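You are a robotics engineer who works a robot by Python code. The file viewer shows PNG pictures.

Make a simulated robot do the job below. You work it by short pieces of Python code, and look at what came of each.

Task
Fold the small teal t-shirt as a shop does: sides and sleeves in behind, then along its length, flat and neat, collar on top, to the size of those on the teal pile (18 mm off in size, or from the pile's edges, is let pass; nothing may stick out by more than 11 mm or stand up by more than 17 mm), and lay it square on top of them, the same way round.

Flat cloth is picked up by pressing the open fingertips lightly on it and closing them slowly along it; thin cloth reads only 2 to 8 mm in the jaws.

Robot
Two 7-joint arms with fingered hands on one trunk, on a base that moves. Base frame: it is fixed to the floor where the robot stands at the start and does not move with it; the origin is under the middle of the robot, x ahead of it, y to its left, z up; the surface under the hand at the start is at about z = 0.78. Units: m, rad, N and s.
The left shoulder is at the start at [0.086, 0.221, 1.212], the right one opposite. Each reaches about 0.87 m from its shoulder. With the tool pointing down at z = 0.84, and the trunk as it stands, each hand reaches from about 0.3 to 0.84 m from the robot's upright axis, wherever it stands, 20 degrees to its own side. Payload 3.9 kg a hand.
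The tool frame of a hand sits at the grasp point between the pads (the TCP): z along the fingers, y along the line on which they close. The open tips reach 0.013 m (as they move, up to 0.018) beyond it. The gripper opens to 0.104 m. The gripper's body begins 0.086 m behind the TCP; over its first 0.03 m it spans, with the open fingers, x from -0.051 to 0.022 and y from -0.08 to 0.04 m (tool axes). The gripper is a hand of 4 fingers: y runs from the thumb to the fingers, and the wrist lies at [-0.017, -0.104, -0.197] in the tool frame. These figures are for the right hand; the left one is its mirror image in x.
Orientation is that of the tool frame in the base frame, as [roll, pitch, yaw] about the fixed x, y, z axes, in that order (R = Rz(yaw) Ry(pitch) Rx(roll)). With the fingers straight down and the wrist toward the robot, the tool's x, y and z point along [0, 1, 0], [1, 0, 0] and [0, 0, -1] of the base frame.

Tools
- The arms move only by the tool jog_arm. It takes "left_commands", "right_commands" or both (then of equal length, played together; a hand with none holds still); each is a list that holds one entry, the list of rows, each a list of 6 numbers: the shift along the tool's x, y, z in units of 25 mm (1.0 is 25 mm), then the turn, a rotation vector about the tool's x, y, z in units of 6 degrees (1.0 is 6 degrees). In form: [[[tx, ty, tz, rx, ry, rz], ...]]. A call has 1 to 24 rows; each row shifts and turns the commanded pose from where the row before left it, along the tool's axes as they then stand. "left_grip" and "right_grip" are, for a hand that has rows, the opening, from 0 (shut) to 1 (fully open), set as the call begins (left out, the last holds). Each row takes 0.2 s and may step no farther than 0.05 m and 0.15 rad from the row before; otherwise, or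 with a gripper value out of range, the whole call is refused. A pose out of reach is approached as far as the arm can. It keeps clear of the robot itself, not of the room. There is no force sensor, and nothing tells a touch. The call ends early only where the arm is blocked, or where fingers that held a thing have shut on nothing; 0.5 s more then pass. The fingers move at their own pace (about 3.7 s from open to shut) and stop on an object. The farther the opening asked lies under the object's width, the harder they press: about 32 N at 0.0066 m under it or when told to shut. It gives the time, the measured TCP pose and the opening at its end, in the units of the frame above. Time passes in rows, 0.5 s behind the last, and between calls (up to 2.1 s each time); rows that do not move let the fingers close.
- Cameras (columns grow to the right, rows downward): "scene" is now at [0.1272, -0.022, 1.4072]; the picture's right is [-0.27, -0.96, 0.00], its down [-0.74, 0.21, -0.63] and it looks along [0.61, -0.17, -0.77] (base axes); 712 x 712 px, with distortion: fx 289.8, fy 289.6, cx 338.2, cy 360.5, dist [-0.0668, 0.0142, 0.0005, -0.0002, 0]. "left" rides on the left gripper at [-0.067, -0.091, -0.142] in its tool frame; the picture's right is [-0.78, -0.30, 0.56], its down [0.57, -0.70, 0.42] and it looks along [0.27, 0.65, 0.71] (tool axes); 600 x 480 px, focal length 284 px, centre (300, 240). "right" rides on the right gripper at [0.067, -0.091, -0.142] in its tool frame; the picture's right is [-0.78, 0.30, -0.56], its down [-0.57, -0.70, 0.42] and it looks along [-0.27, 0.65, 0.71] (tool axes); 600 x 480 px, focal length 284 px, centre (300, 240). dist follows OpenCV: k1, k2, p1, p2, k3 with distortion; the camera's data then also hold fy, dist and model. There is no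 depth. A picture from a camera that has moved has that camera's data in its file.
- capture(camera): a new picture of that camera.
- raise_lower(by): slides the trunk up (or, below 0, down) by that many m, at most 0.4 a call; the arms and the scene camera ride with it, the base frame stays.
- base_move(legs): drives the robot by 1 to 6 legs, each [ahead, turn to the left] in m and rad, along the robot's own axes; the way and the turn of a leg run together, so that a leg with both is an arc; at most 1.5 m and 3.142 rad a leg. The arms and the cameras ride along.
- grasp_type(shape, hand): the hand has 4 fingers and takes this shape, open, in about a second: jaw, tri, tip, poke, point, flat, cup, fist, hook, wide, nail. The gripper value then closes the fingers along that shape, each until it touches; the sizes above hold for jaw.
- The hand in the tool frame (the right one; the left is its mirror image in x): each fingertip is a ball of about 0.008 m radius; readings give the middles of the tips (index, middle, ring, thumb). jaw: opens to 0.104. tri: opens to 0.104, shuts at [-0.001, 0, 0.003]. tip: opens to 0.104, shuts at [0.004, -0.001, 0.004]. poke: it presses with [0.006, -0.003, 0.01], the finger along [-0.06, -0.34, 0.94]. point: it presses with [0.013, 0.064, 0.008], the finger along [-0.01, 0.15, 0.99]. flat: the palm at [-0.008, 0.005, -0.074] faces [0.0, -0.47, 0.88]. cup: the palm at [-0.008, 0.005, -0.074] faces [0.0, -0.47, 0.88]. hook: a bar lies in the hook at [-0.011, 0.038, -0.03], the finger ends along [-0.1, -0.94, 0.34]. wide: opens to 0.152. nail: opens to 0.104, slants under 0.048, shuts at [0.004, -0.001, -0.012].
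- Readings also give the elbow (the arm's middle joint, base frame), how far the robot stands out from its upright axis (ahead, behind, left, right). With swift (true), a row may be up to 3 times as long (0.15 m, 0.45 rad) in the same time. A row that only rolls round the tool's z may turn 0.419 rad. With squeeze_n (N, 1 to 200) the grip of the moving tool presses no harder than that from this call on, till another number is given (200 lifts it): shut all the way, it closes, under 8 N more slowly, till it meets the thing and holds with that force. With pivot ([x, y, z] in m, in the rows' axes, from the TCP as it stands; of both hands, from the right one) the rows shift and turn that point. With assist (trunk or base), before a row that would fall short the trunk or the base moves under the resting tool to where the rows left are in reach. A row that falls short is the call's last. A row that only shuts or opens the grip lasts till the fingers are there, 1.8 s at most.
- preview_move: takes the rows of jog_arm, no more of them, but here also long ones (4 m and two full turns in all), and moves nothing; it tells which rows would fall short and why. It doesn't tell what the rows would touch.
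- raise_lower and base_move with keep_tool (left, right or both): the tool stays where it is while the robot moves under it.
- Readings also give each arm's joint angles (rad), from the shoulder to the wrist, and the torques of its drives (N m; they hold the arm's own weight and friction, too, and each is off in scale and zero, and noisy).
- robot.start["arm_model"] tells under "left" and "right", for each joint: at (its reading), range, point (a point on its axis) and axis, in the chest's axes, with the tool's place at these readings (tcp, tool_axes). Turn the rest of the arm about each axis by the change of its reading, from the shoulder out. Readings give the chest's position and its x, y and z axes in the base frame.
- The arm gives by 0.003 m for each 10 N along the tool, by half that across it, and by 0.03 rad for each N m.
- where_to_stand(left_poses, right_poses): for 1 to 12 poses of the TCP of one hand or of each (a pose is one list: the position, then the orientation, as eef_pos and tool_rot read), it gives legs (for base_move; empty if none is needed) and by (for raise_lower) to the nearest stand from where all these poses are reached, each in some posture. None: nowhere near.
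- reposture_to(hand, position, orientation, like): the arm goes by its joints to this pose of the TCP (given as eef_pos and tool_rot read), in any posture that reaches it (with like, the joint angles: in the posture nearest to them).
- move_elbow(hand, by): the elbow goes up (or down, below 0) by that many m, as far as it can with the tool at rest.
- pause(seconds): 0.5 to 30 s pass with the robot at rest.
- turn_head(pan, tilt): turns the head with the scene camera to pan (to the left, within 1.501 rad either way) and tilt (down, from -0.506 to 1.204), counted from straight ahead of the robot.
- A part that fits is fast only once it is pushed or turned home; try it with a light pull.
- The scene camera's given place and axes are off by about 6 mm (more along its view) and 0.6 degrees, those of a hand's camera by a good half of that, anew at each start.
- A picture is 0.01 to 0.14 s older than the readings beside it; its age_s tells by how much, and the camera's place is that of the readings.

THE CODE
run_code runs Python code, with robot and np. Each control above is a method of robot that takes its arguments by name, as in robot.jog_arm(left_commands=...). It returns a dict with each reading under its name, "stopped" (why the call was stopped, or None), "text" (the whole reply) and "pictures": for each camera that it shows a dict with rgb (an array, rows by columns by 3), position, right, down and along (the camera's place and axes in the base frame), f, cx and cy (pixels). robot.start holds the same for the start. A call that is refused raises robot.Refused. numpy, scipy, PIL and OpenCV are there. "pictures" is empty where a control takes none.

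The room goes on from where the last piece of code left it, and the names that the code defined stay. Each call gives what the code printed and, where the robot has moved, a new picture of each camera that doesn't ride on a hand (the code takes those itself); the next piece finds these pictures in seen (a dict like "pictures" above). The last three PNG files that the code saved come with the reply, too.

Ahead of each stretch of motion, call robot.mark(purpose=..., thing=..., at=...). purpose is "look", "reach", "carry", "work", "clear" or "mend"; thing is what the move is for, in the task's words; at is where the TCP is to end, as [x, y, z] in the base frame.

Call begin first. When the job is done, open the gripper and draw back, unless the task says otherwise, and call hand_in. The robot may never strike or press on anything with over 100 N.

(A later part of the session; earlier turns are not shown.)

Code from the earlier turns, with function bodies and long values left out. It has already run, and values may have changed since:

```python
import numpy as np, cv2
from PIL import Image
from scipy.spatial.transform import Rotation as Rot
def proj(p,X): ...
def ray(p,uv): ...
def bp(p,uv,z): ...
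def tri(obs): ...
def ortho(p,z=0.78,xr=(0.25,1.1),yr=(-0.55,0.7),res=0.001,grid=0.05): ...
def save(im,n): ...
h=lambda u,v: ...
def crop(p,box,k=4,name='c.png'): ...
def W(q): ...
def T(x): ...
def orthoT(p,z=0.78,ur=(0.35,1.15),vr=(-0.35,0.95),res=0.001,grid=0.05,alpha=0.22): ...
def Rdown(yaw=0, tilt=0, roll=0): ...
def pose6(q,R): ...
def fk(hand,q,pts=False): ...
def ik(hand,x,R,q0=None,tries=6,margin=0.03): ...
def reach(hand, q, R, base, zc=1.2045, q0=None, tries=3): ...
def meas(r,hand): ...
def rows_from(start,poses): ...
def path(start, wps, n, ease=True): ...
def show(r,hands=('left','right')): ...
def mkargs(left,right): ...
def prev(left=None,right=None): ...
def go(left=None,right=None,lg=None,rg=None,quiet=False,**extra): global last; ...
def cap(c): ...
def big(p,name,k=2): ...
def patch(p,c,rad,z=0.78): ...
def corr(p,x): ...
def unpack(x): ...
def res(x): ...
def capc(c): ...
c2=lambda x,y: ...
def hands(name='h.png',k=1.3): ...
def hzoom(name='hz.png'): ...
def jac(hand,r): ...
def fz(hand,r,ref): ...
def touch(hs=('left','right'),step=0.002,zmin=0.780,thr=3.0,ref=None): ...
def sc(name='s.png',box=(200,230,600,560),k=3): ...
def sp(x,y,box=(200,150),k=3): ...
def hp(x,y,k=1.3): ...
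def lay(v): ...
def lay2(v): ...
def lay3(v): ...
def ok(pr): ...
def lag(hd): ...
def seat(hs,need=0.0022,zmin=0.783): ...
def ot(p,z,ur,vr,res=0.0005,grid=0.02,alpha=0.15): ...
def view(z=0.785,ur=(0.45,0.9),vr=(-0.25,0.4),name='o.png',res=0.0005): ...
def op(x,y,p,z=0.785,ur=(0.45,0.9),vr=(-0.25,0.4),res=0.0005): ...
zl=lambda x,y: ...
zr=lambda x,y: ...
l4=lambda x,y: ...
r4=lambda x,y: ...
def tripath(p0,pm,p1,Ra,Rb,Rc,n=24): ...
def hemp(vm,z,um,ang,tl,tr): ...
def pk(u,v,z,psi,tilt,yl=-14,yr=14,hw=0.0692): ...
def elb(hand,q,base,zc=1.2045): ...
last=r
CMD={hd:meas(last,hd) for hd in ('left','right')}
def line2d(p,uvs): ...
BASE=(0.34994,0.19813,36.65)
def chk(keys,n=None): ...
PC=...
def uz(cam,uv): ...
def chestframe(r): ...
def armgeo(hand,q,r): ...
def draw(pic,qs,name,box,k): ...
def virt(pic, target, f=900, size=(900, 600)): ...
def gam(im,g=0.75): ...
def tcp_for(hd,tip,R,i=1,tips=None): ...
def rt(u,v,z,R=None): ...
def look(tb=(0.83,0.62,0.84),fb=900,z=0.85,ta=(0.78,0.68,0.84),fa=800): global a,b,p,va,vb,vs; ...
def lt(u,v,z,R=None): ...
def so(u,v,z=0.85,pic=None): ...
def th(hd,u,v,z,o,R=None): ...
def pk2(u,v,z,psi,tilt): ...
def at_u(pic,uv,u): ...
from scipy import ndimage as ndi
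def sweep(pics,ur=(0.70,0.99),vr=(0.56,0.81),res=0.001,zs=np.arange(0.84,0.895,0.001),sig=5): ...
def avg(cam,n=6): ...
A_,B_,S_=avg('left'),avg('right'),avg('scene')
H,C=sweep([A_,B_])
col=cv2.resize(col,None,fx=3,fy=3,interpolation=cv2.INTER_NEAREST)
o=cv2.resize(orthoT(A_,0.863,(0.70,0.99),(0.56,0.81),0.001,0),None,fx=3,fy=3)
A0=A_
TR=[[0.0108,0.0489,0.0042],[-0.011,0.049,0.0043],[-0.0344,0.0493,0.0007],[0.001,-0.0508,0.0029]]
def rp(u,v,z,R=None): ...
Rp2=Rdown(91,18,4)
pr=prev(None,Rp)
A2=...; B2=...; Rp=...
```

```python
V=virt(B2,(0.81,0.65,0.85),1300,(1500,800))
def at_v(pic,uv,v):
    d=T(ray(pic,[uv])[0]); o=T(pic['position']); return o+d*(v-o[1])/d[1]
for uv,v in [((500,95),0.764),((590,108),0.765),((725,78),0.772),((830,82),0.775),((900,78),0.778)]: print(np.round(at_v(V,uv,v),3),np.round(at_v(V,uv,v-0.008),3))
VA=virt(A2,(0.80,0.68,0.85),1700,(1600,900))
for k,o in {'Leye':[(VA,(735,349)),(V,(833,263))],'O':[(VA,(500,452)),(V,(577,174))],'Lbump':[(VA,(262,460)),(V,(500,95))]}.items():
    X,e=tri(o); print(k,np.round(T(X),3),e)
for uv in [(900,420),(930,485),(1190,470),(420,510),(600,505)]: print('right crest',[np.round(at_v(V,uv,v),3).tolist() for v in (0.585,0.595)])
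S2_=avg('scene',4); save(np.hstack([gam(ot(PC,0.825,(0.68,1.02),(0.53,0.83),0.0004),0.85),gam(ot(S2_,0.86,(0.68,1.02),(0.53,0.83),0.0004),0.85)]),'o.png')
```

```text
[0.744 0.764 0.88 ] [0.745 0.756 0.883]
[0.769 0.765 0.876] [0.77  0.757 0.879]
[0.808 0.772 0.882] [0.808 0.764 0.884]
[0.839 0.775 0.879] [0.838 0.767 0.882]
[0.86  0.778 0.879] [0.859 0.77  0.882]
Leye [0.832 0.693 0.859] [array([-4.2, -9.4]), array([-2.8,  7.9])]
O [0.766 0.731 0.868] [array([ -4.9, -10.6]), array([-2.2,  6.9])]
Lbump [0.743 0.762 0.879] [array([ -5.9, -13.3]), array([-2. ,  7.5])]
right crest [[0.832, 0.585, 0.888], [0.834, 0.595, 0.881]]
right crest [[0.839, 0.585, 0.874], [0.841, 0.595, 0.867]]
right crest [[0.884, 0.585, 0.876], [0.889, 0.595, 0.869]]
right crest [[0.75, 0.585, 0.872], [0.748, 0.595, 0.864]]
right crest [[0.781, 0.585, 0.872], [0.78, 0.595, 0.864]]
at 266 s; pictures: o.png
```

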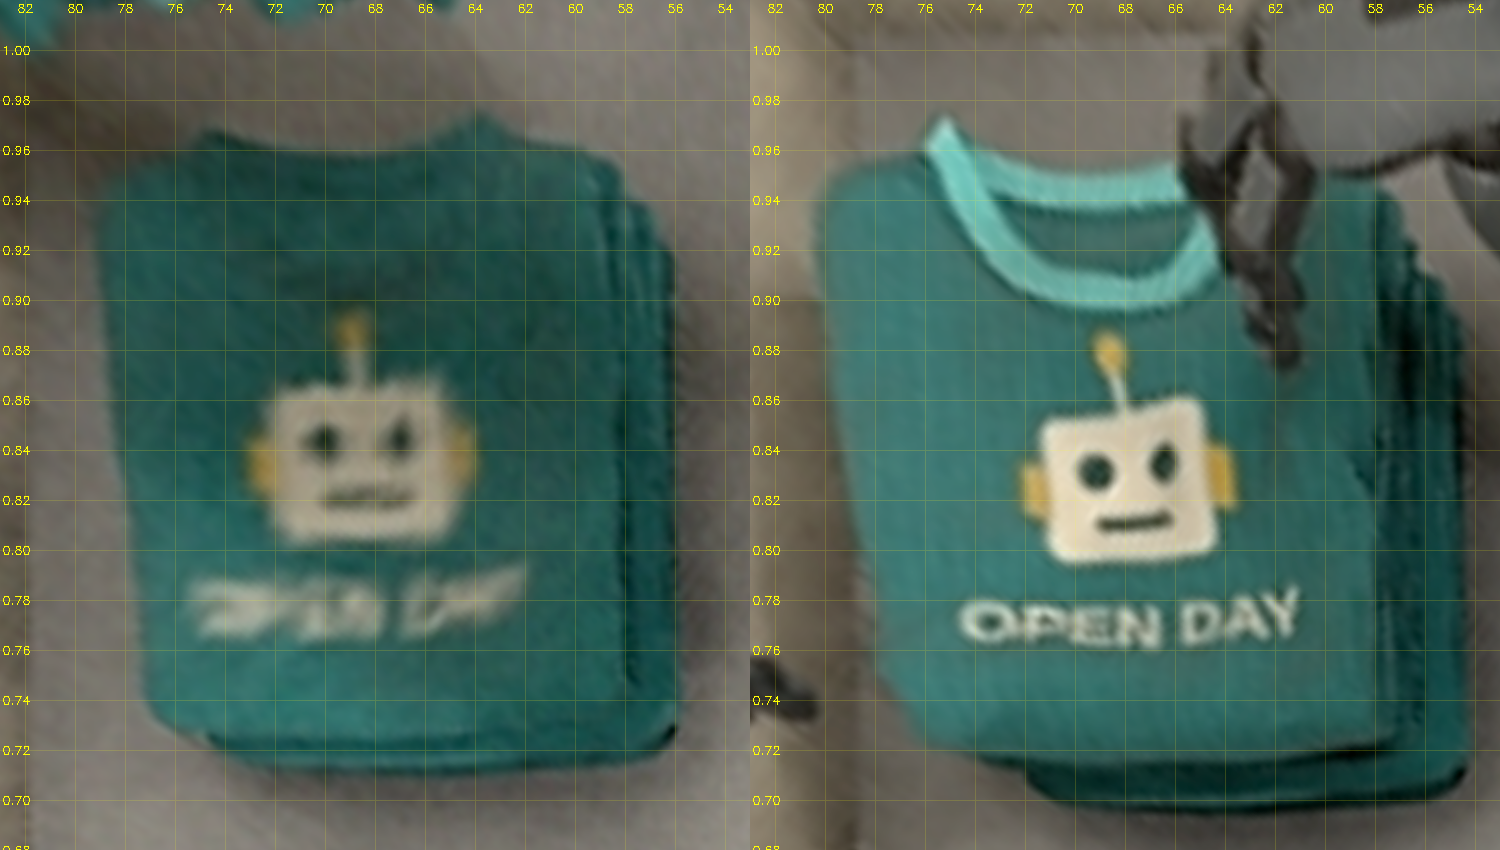

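```python
def pat(start,f,u,v,z,n=9,hold=2,up=0.885):
    P_=path(start,[f(u,v,up),f(u,v,z)],n); return P_+[P_[-1]]*hold
Rp=pat(CMD['right'],rp,0.912,0.596,0.855,7)
Rp+=path(Rp[-1],[rp(0.908,0.595,0.886),rp(0.84,0.593,0.897),rp(0.772,0.592,0.886),rp(0.768,0.592,0.854)],13); Rp+=[Rp[-1]]*2
pr=prev(None,Rp)
Rp_b=path(Rp[-1],[rp(0.77,0.588,0.882),rp(0.83,0.535,0.888,Rdown(90,26,2)),rp(0.87,0.50,0.865,Rdown(88,32,0))],13)
print(Rp_b[-1][0], Rp_b[-1][0]+Rp_b[-1][1]@np.array(TR[3]), Rp_b[-1][0]+Rp_b[-1][1]@np.array([0.067,-0.091,-0.142]))
if ok(pr):
    robot.mark(purpose='work',thing='right edge of the small teal t-shirt',at=list(W(Rp[-1][0])))
    go(None,Rp)
```

```text
every row is in reach
right fingertips at the last pose, as now bent (base frame): [[0.91, 0.274, 0.857], [0.931, 0.266, 0.855], [0.953, 0.258, 0.857], [0.885, 0.182, 0.826]]
[0.85747695 0.45657759 0.84268056] [0.85502769 0.41509372 0.81330132] [0.78519835 0.30658779 0.91488074]
t 271.0 stopped None chest z 1.205
left pos [0.668  0.7537 0.9259] err mm [-0.4 -2.2  0.9] rot err [0.003 0.002 0.002] w 0.0407
   tips [[-0.0088, 0.029, 0.004], [0.0105, 0.0304, 0.0045], [0.0313, 0.0298, 0.0009], [0.0, -0.0314, 0.0028]]
   q [0.239, 1.431, -0.614, 2.028, 1.754, -0.04, -0.487] tq [10.23, 11.41, 8.29, 2.23, -0.3, 1.02, -0.02] elbow [0.154 0.683 1.157]
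right pos [0.7553 0.5439 0.8459] err mm [-1.8  0.   2.2] rot err [ 0.007 -0.002  0.003] w 0.0829
   tips [[0.0109, 0.0492, 0.0034], [-0.0105, 0.0499, 0.0028], [-0.0336, 0.0495, -0.0002], [0.0002, -0.0496, 0.0026]]
   q [0.782, 0.869, -1.325, 1.894, 0.463, -0.38, 0.709] tq [13.94, 3.32, 7.41, 4.09, -0.5, 0.5, 0.08] elbow [0.807 0.043 1.079]
at 271 s; pictures: scene
```

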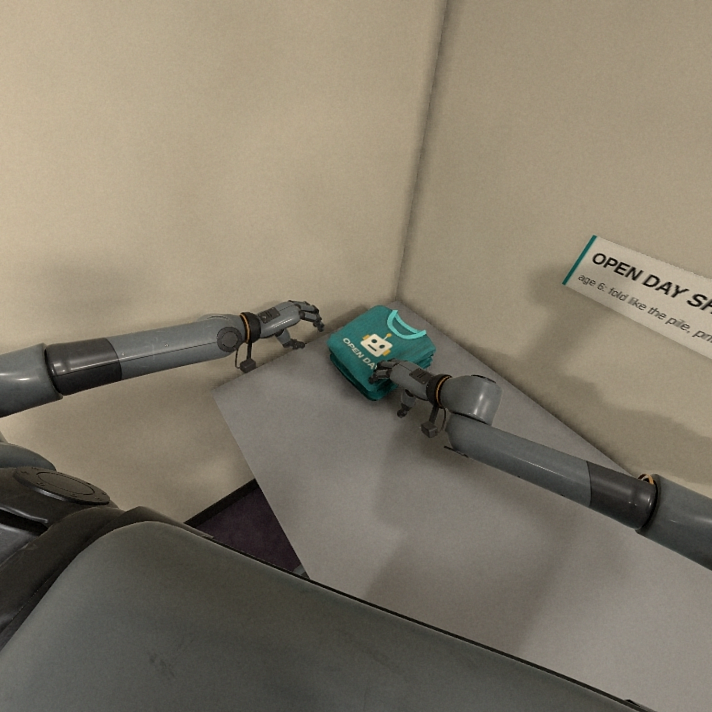

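```python
TL=[[-0.009,0.019,0.0036],[0.011,0.019,0.004],[0.031,0.02,0.0],[0,-0.02,0.003]]
RL2=Rdown(88,0,-4)
def lp(u,v,z,R=None):
    R=RL2 if R is None else R
    return (np.array([u,v,z])-R@np.array(TL[1]),R)
print([np.round(lp(0.76,0.757,0.856)[0]+RL2@np.array(t),4).tolist() for t in TL])
ql=np.array(last['left_joint angles'])
for k in [(np.array([0.715,0.745,0.925]),Rdown(40,18,-2)),lp(0.765,0.757,0.9),lp(0.765,0.757,0.856),lp(0.83,0.766,0.856),lp(0.905,0.775,0.856)]:
    e,ql=reach('left',k[0],k[1],BASE,q0=ql); P,Ax=armgeo('left',ql,last); print(round(e,4),np.round(ql,2),'elbow',np.round(P[3],2),'wrist',np.round(P[5],2),'fore',np.round(P[5]+0.1*Ax[5],2),'cap',np.round(P[5]-0.045*Ax[5],2))
Lp=path(CMD['left'],[(np.array([0.715,0.745,0.928]),Rdown(40,18,-2)),lp(0.762,0.757,0.905),lp(0.765,0.757,0.885),lp(0.765,0.757,0.857)],22); Lp+=[Lp[-1]]*2
Rp=path(CMD['right'],[rp(0.77,0.586,0.884),rp(0.85,0.525,0.90,Rdown(90,25,2)),(np.array([0.925,0.455,0.868]),Rdown(88,31,0))],18); Rp+=[Rp[-1]]*6
pr=prev(Lp,Rp)
e,qr=reach('right',Rp[-1][0],Rp[-1][1],BASE,q0=np.array(last['right_joint angles'])); P,Ax=armgeo('right',qr,last); print(e,np.round(qr,2),np.round(P[3],2),np.round(P[5],2),np.round(P[5]-0.1*Ax[5],2))
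```

```text
[[0.7799, 0.7563, 0.8578], [0.76, 0.757, 0.856], [0.7398, 0.7587, 0.8586], [0.7695, 0.7176, 0.8578]]
0.0 [ 0.21  0.6  -0.41  1.98  0.05 -1.11  0.78] elbow [0.25 0.59 0.97] wrist [0.58 0.66 1.08] fore [0.59 0.58 1.02] cap [0.57 0.7  1.1 ]
0.0 [ 0.63  0.22 -0.45  1.42 -0.15 -1.71  1.39] elbow [0.42 0.57 0.99] wrist [0.74 0.64 1.1 ] fore [0.76 0.56 1.04] cap [0.73 0.67 1.13]
0.0 [ 0.59  0.21 -0.48  1.36 -0.17 -1.62  1.44] elbow [0.41 0.56 0.98] wrist [0.74 0.64 1.06] fore [0.76 0.56 1.  ] cap [0.73 0.67 1.08]
0.0 [ 0.82  0.13 -0.51  0.98 -0.11 -1.49  1.49] elbow [0.47 0.56 1.03] wrist [0.81 0.65 1.06] fore [0.81 0.57 1.  ] cap [0.8  0.68 1.08]
0.006 [ 1.44  0.06 -2.1   0.36  1.54 -1.03  1.75] elbow [0.55 0.53 1.15] wrist [0.87 0.65 1.06] fore [0.86 0.58 1.  ] cap [0.88 0.69 1.08]
every row is in reach
left fingertips at the last pose, as now bent (base frame): [[1.012, 0.42, 0.86], [0.994, 0.429, 0.859], [0.975, 0.438, 0.86], [0.979, 0.369, 0.86]]
right fingertips at the last pose, as now bent (base frame): [[1.034, 0.125, 0.891], [1.054, 0.117, 0.892], [1.074, 0.105, 0.895], [1.01, 0.043, 0.841]]
1.6575717344278943e-06 [ 0.75  1.16 -1.32  1.69  0.49  0.19  0.68] [ 0.81 -0.03  1.13] [0.94 0.27 0.98] [0.86 0.25 0.93]
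at 271 s; pictures: scene
```

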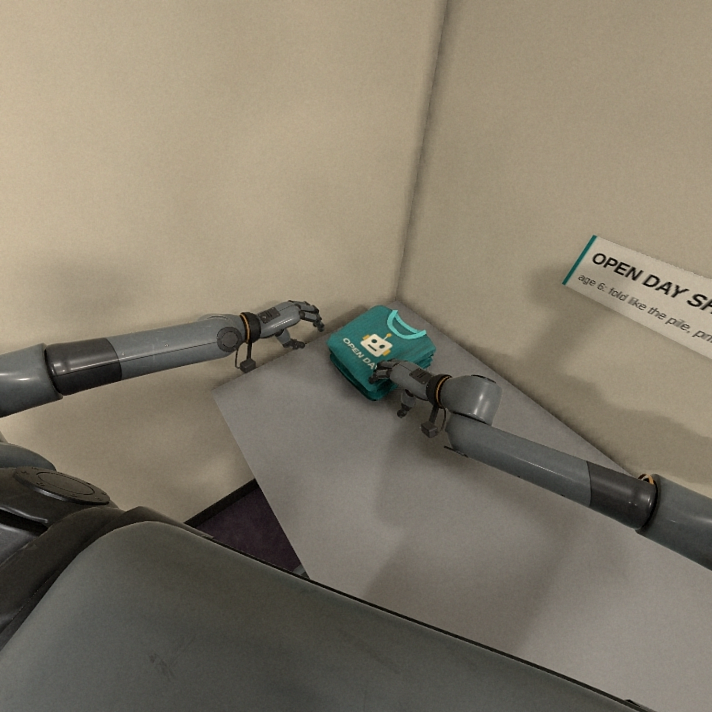

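```python
robot.mark(purpose='work',thing='left edge of the small teal t-shirt',at=list(W(Lp[-1][0])))
go(Lp,Rp,lg=0.22)
B3=avg('right',3); A3=capc('left')
save(gam(virt(B3,(0.83,0.68,0.85),1700,(1600,700))['rgb']),'c.png'); save(gam(A3['rgb']),'h.png')
```

```text
t 276.6 stopped None chest z 1.2048
left pos [0.7745 0.7365 0.8643] err mm [-0.5 -1.2  2.5] rot err [ 0.005 -0.003 -0.002] w 0.0231
   tips [[-0.0081, 0.0189, 0.0047], [0.0109, 0.0189, 0.003], [0.0317, 0.0186, -0.0002], [-0.0002, -0.0202, 0.0033]]
   q [0.586, 0.22, -0.499, 1.381, -0.162, -1.628, 1.449] tq [15.02, 2.24, 2.49, 5.54, -0.49, 0.2, -0.07] elbow [0.409 0.561 0.982]
right pos [0.9234 0.4547 0.869 ] err mm [-1.6 -0.3  1. ] rot err [ 0.001 -0.004  0.001] w 0.0833
   tips [[0.0109, 0.0492, 0.0034], [-0.0113, 0.0486, 0.0041], [-0.0335, 0.0493, 0.0012], [0.0002, -0.0496, 0.0026]]
   q [0.756, 1.18, -1.325, 1.723, 0.567, 0.18, 0.599] tq [14.99, 6.09, 9.04, 2.16, -0.38, 1.18, 0.09] elbow [ 0.81  -0.029  1.132]
at 277 s; pictures: scene, c.png, h.png
```

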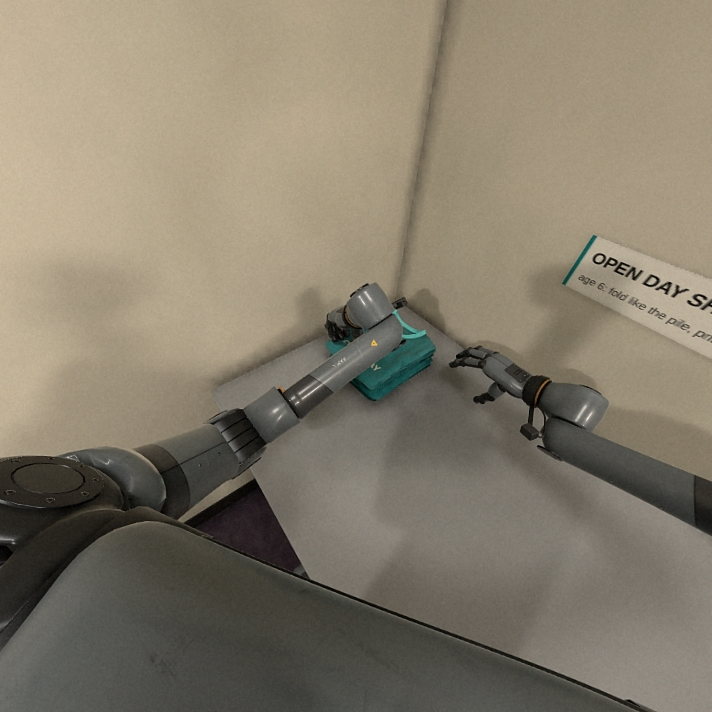

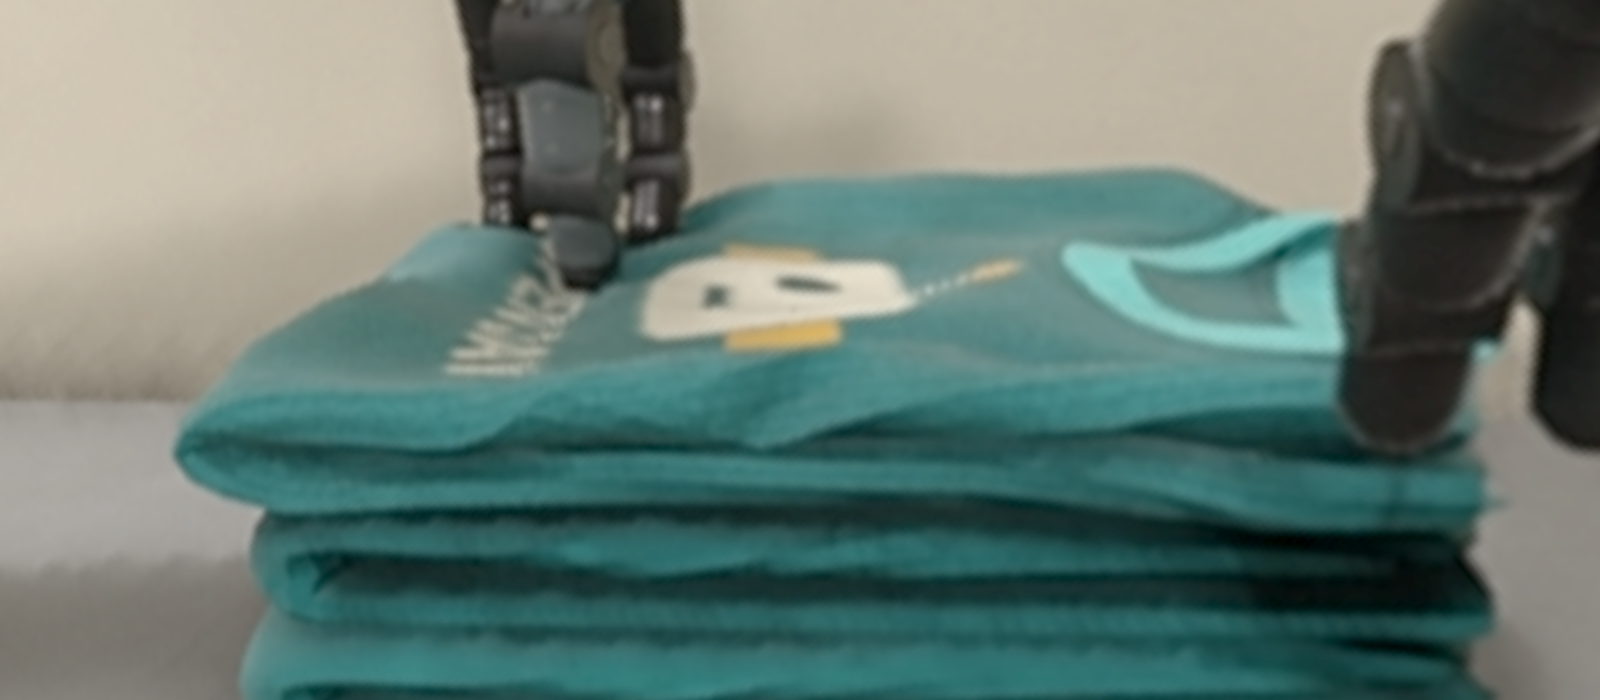

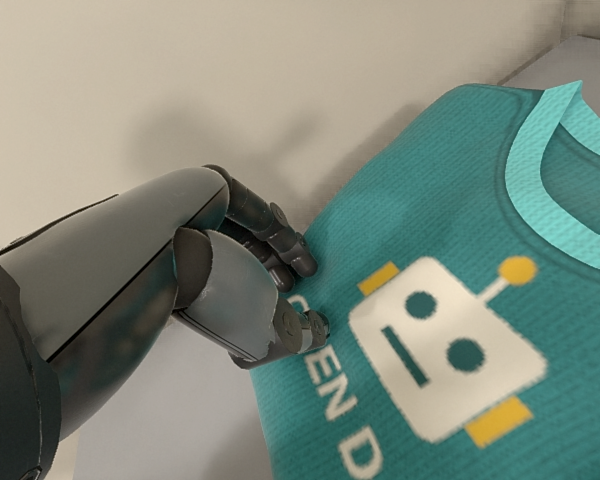

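```python
Ra=Rdown(88,-1,-4); Rb=Rdown(70,-1,-4)
Lp=[lp(0.765,0.757,0.855)]*2
Lp+=path(Lp[-1],[lp(0.768,0.757,0.888),lp(0.80,0.762,0.899,Ra),lp(0.83,0.766,0.89,Ra),lp(0.833,0.767,0.8555,Ra)],12); Lp+=[Lp[-1]]*2
pr=prev(Lp,None)
Lq=path(Lp[-1],[lp(0.836,0.767,0.888,Ra),lp(0.868,0.77,0.899,Rdown(79,-1,-4)),lp(0.899,0.773,0.89,Rb),lp(0.902,0.774,0.856,Rb)],13); Lq+=[Lq[-1]]*2
Lq+=path(Lq[-1],[lp(0.90,0.773,0.888,Rb),lp(0.875,0.76,0.915,Rb)],7)
e,q_=reach('left',*lp(0.902,0.774,0.856,Rb),BASE,q0=np.array(last['left_joint angles'])); print(e,np.round(q_,2))
if ok(pr):
    go(Lp,None)
    pr=prev(Lq,None)
    if ok(pr): go(Lq,None)
B4=avg('right',4); A4=avg('left',3)
save(np.vstack([gam(virt(q,(0.83,0.68,0.85),1700,(1600,600))['rgb']) for q in (B3,B4)]),'c.png'); save(gam(A4['rgb']),'h.png')
```

```text
every row is in reach
left fingertips at the last pose, as now bent (base frame): [[1.074, 0.395, 0.859], [1.056, 0.403, 0.857], [1.038, 0.411, 0.86], [1.051, 0.363, 0.86]]
6.192328007373031e-06 [ 1.05  0.1  -0.59  0.62  0.11 -1.16  1.25]
t 280.2 stopped None chest z 1.2044
left pos [0.8427 0.746  0.8644] err mm [-0.3 -1.8  3.8] rot err [ 0.007 -0.    -0.   ] w 0.0234
   tips [[-0.0081, 0.0189, 0.0047], [0.0111, 0.0192, 0.0039], [0.0311, 0.0196, -0.0004], [-0.0002, -0.0202, 0.0033]]
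   q [0.857, 0.197, -0.627, 1.009, 0.024, -1.511, 1.55] tq [16.35, 2.62, 2.66, 5.2, -0.3, -0.06, -0.07] elbow [0.47  0.572 1.036]
right pos [0.9234 0.4545 0.8691] err mm [-1.6 -0.5  1.1] rot err [ 0.001 -0.004  0.001] w 0.0833
   tips [[0.0109, 0.0492, 0.0034], [-0.0113, 0.0486, 0.0041], [-0.0335, 0.0493, 0.0012], [0.0002, -0.0496, 0.0026]]
   q [0.756, 1.182, -1.325, 1.723, 0.567, 0.18, 0.599] tq [14.42, 6.2, 9.29, 2.51, -0.39, 1.13, 0.12] elbow [ 0.81  -0.029  1.132]
every row is in reach
left fingertips at the last pose, as now bent (base frame): [[1.107, 0.368, 0.918], [1.093, 0.381, 0.917], [1.078, 0.395, 0.918], [1.075, 0.345, 0.919]]
t 285.2 stopped None chest z 1.2043
left pos [0.8779 0.7371 0.9216] err mm [-0.7 -1.4  1.5] rot err [ 0.     0.002 -0.001] w 0.0232
   tips [[-0.0081, 0.0189, 0.0047], [0.0117, 0.0203, 0.0039], [0.0313, 0.019, 0.0009], [-0.0002, -0.0202, 0.0033]]
   q [0.937, 0.237, -0.611, 1.073, 0.15, -1.445, 1.251] tq [20.67, 4.17, 4.11, 6.01, -0.92, 0.28, -0.1] elbow [0.478 0.585 1.058]
right pos [0.9237 0.4547 0.8691] err mm [-1.3 -0.3  1.1] rot err [ 0.001 -0.004  0.001] w 0.0833
   tips [[0.0109, 0.0492, 0.0034], [-0.0113, 0.0486, 0.0041], [-0.0335, 0.0493, 0.0012], [0.0002, -0.0496, 0.0026]]
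   q [0.756, 1.183, -1.325, 1.724, 0.567, 0.18, 0.6] tq [14.26, 6.07, 9.5, 2.37, -0.39, 1.07, 0.08] elbow [ 0.81  -0.029  1.132]
at 285 s; pictures: scene, c.png, h.png
```

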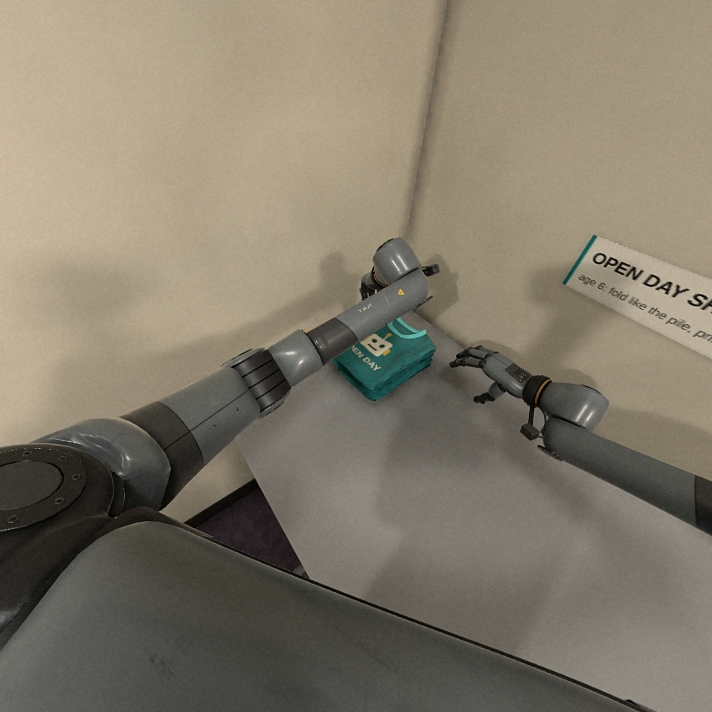

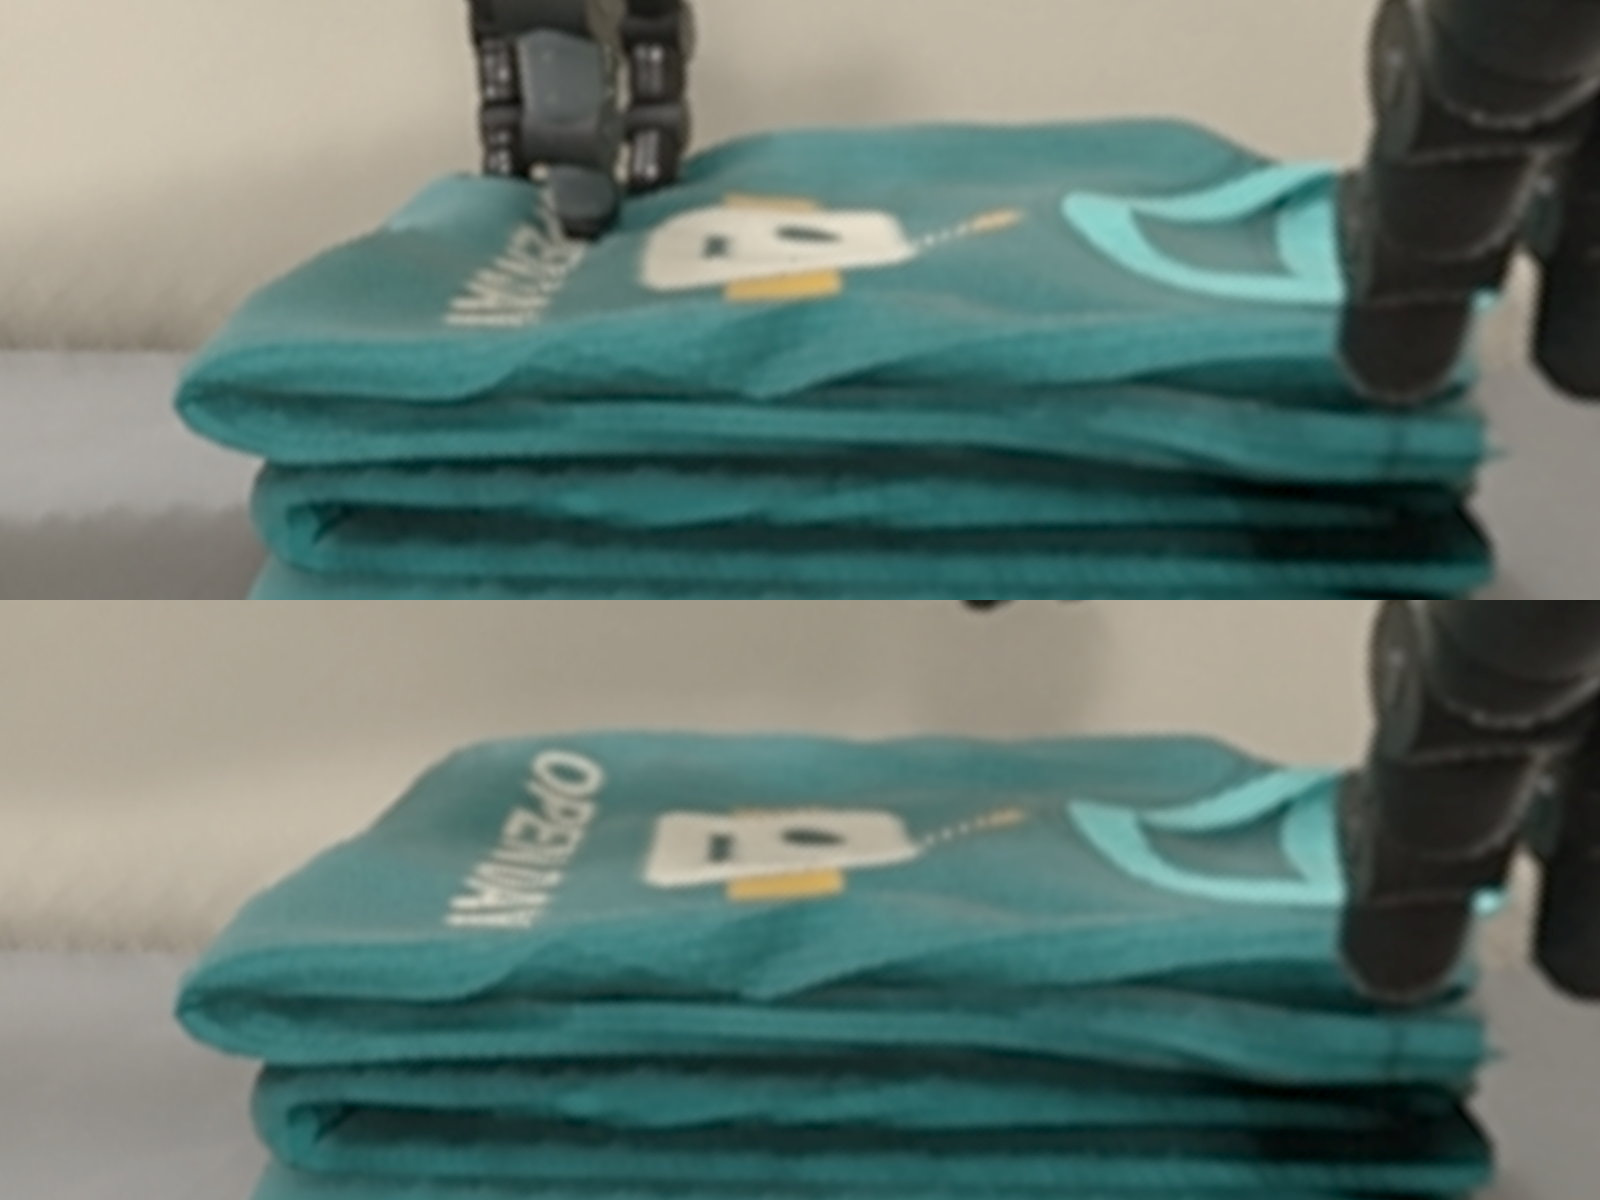

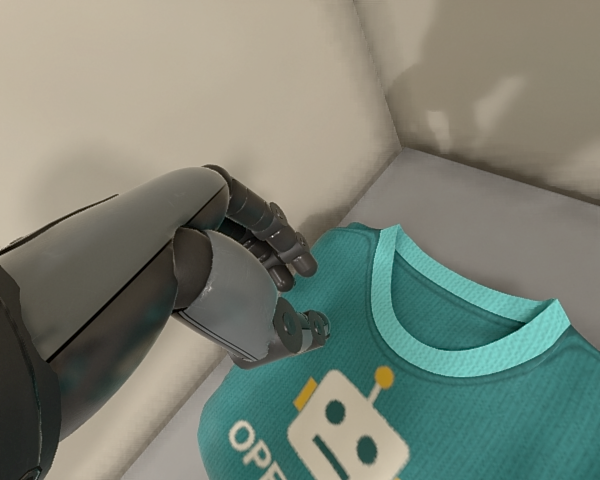

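```python
V=virt(B4,(0.83,0.68,0.85),1700,(1600,600)); print(T(B4['position']))
for uv,v in [((480,142),0.758),((620,131),0.762),((770,133),0.768),((870,143),0.772),((940,134),0.776),((1190,137),0.783)]: print('left',np.round(at_v(V,uv,v),3),np.round(at_v(V,uv,v-0.01),3))
for uv,v in [((330,345),0.592),((590,318),0.60),((880,292),0.605),((1200,325),0.595)]: print('right',np.round(at_v(V,uv,v),3),np.round(at_v(V,uv,v-0.01),3))
print('eye',np.round(at_v(V,(815,237),0.693),3),'ant',np.round(at_v(V,(1003,219),0.682),3),'O',np.round(at_v(V,(568,173),0.73),3))
for nm,uv,v in [('hem underside',(700,448),0.582),('pile top edge',(700,475),0.583),('nose',(176,410),0.585),('pile nose',(252,505),0.585),('hem end',(1482,440),0.583),('pile far',(1490,535),0.585)]: print(nm,np.round(at_v(V,uv,v),3))
VA=virt(A4,(0.86,0.69,0.86),400,(1000,800)); save(gam(np.array(Image.fromarray(A4['rgb']).resize((1500,1200),Image.BICUBIC))),'h.png')
```

```text
[0.84946472 0.30151901 0.94631951]
left [0.738 0.758 0.874] [0.741 0.748 0.875]
left [0.776 0.762 0.876] [0.778 0.752 0.878]
left [0.817 0.768 0.875] [0.818 0.758 0.877]
left [0.845 0.772 0.872] [0.845 0.762 0.874]
left [0.864 0.776 0.874] [0.864 0.766 0.876]
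left [0.935 0.783 0.873] [0.933 0.773 0.874]
right [0.75  0.592 0.863] [0.753 0.582 0.866]
right [0.796 0.6   0.866] [0.797 0.59  0.869]
right [0.849 0.605 0.871] [0.849 0.595 0.873]
right [0.905 0.595 0.868] [0.903 0.585 0.871]
eye [0.833 0.693 0.862] ant [0.876 0.682 0.869] O [0.768 0.73  0.87 ]
hem underside [0.818 0.582 0.848]
pile top edge [0.817 0.583 0.843]
nose [0.723 0.585 0.852]
pile nose [0.736 0.585 0.835]
hem end [0.952 0.583 0.852]
pile far [0.956 0.585 0.833]
at 285 s; pictures: h.png
```

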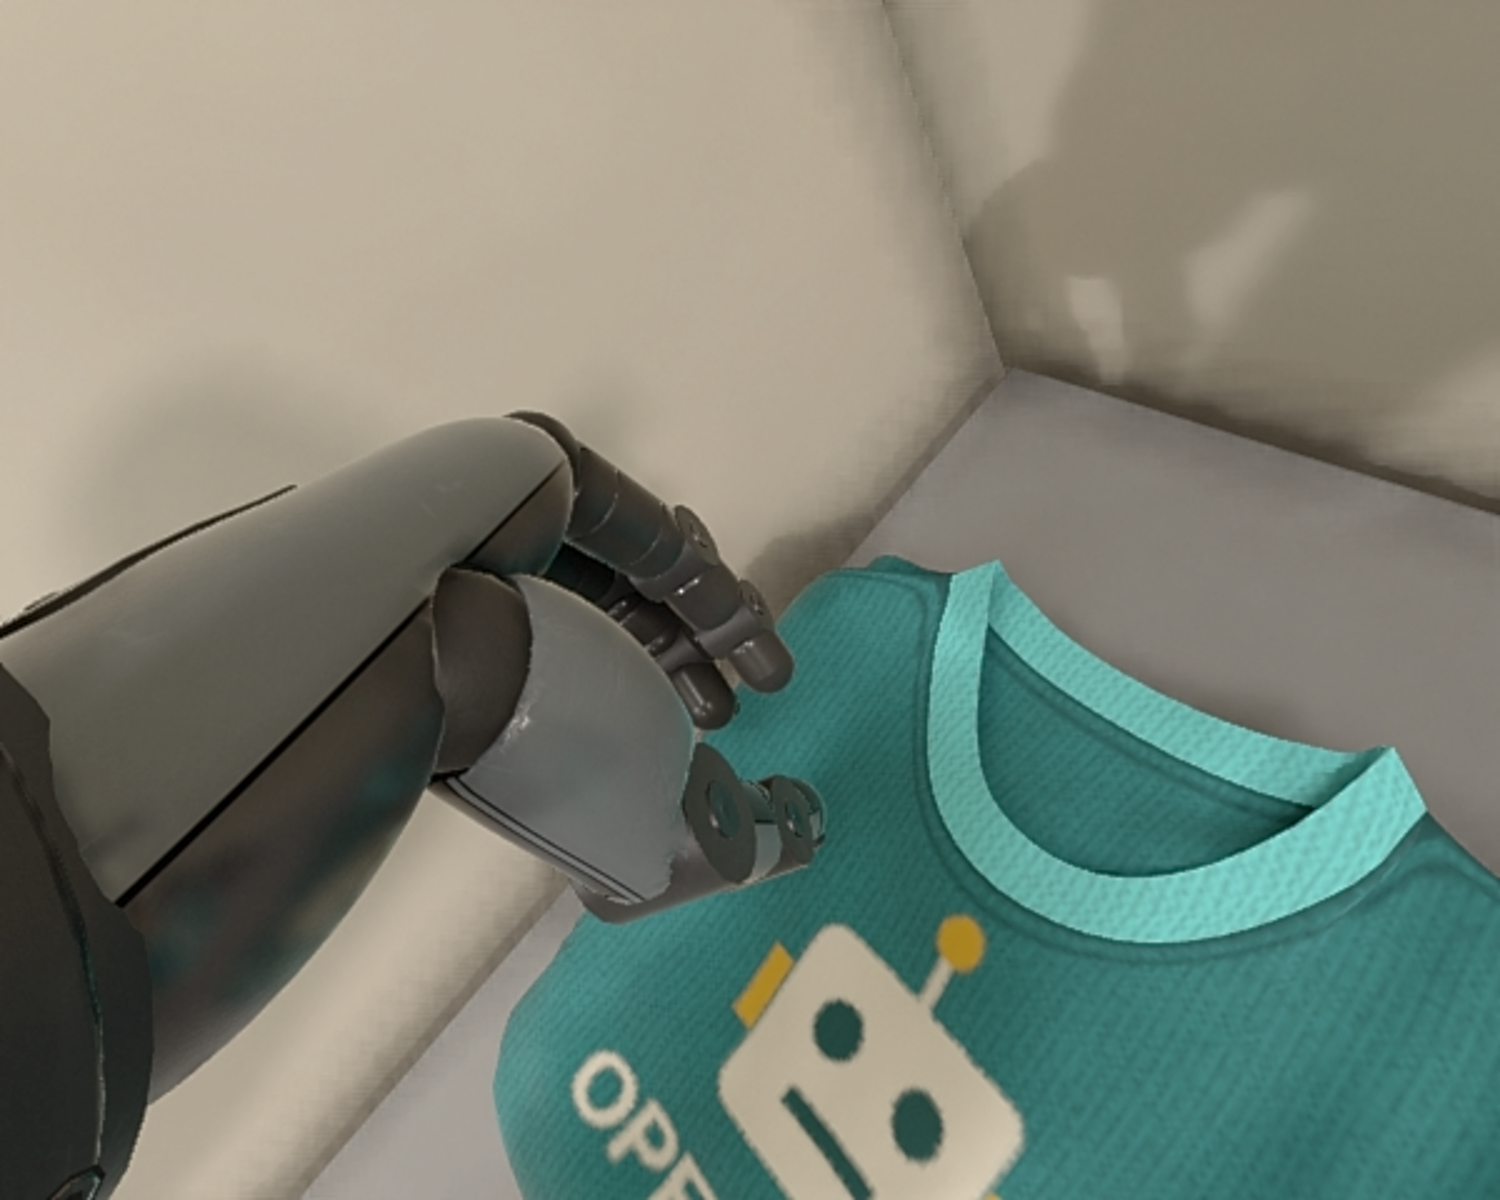

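```python
print('corner',[np.round(T(bp(A4,[(890/2.5,557/2.5)],z))[0],3).tolist() for z in (0.83,0.845,0.855)],'shoulder',np.round(T(bp(A4,[(825/2.5,576/2.5)],0.868))[0],3))
Lp=path(CMD['left'],[(np.array([0.80,0.745,0.98]),Rdown(40,0,-2)),(np.array([0.66,0.762,1.02]),Rdown(3,0,0))],18)
Rp=path(CMD['right'],[(np.array([0.895,0.43,0.93]),Rdown(82,25)),(np.array([0.83,0.38,0.99]),Rdown(68,15))],18)
ql=np.array(last['left_joint angles'])
for k in Lp[5::6]:
    e,ql=reach('left',k[0],k[1],BASE,q0=ql); P,Ax=armgeo('left',ql,last); print(round(e,4),np.round(ql,2),'elbow',np.round(P[3],2),'wrist',np.round(P[5],2),'cap',np.round(P[5]-0.045*Ax[5],2))
pr=prev(Lp,Rp)
if ok(pr):
    robot.mark(purpose='clear',thing='small teal t-shirt',at=list(W(Lp[-1][0])))
    go(Lp,Rp,lg=1.0,rg=1.0)
    A5,B5,S5=avg('left',4),avg('right',4),avg('scene',5)
    save(np.hstack([gam(virt(A5,(0.84,0.69,0.85),1000,(900,800))['rgb']),gam(virt(B5,(0.84,0.67,0.84),1300,(900,800))['rgb'])]),'h.png')
    save(np.hstack([gam(ot(PC,0.825,(0.68,1.02),(0.53,0.83),0.0004),0.85),gam(ot(S5,0.862,(0.68,1.02),(0.53,0.83),0.0004),0.85)]),'o.png')
    save(gam(ot(A5,0.862,(0.68,1.02),(0.53,0.83),0.0004),0.85),'c.png')
```

```text
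corner [[0.959, 0.805, 0.83], [0.956, 0.794, 0.845], [0.954, 0.787, 0.855]] shoulder [0.932 0.794 0.868]
0.0 [ 0.78  0.44 -0.52  1.48  0.33 -1.47  0.87] elbow [0.42 0.63 1.04] wrist [0.74 0.68 1.16] cap [0.73 0.73 1.18]
0.0 [ 0.59  0.66 -0.29  1.84  0.7  -1.48  0.34] elbow [0.33 0.66 1.03] wrist [0.63 0.74 1.2 ] cap [0.62 0.78 1.21]
0.0 [ 0.44  0.77 -0.06  1.96  1.02 -1.55 -0.05] elbow [0.28 0.66 1.03] wrist [0.55 0.78 1.22] cap [0.55 0.82 1.22]
every row is in reach
left fingertips at the last pose, as now bent (base frame): [[0.909, 0.449, 1.018], [0.916, 0.467, 1.018], [0.922, 0.486, 1.021], [0.875, 0.469, 1.019]]
right fingertips at the last pose, as now bent (base frame): [[0.935, 0.088, 1.0], [0.951, 0.073, 1.0], [0.967, 0.057, 1.003], [0.877, 0.011, 0.975]]
t 289.5 stopped None chest z 1.2041
left pos [0.659  0.7602 1.0215] err mm [-1.  -1.8  1.5] rot err [-0.     0.001 -0.001] w 0.1013
   tips [[-0.0128, 0.0592, 0.0029], [0.0107, 0.0597, 0.0041], [0.035, 0.0597, -0.0003], [0.0001, -0.0599, 0.0005]]
   q [0.435, 0.808, -0.08, 1.984, 1.045, -1.524, -0.016] tq [13.82, 8.52, 6.45, 4.5, -0.39, 0.89, -0.01] elbow [0.27  0.664 1.039]
right pos [0.8292 0.3789 0.9909] err mm [-0.8 -1.1  0.9] rot err [ 0.004 -0.004  0.005] w 0.0954
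   tips [[0.0119, 0.054, 0.0033], [-0.0109, 0.0603, 0.0041], [-0.0351, 0.0598, 0.001], [-0.0004, -0.0602, 0.0008]]
   q [0.55, 1.592, -0.913, 2.492, 0.492, -0.611, 1.051] tq [10.19, 5.51, 7.6, 1.71, -0.83, 0.73, 0.04] elbow [ 0.772 -0.114  1.213]
at 291 s; pictures: scene, h.png, o.png, c.png
```

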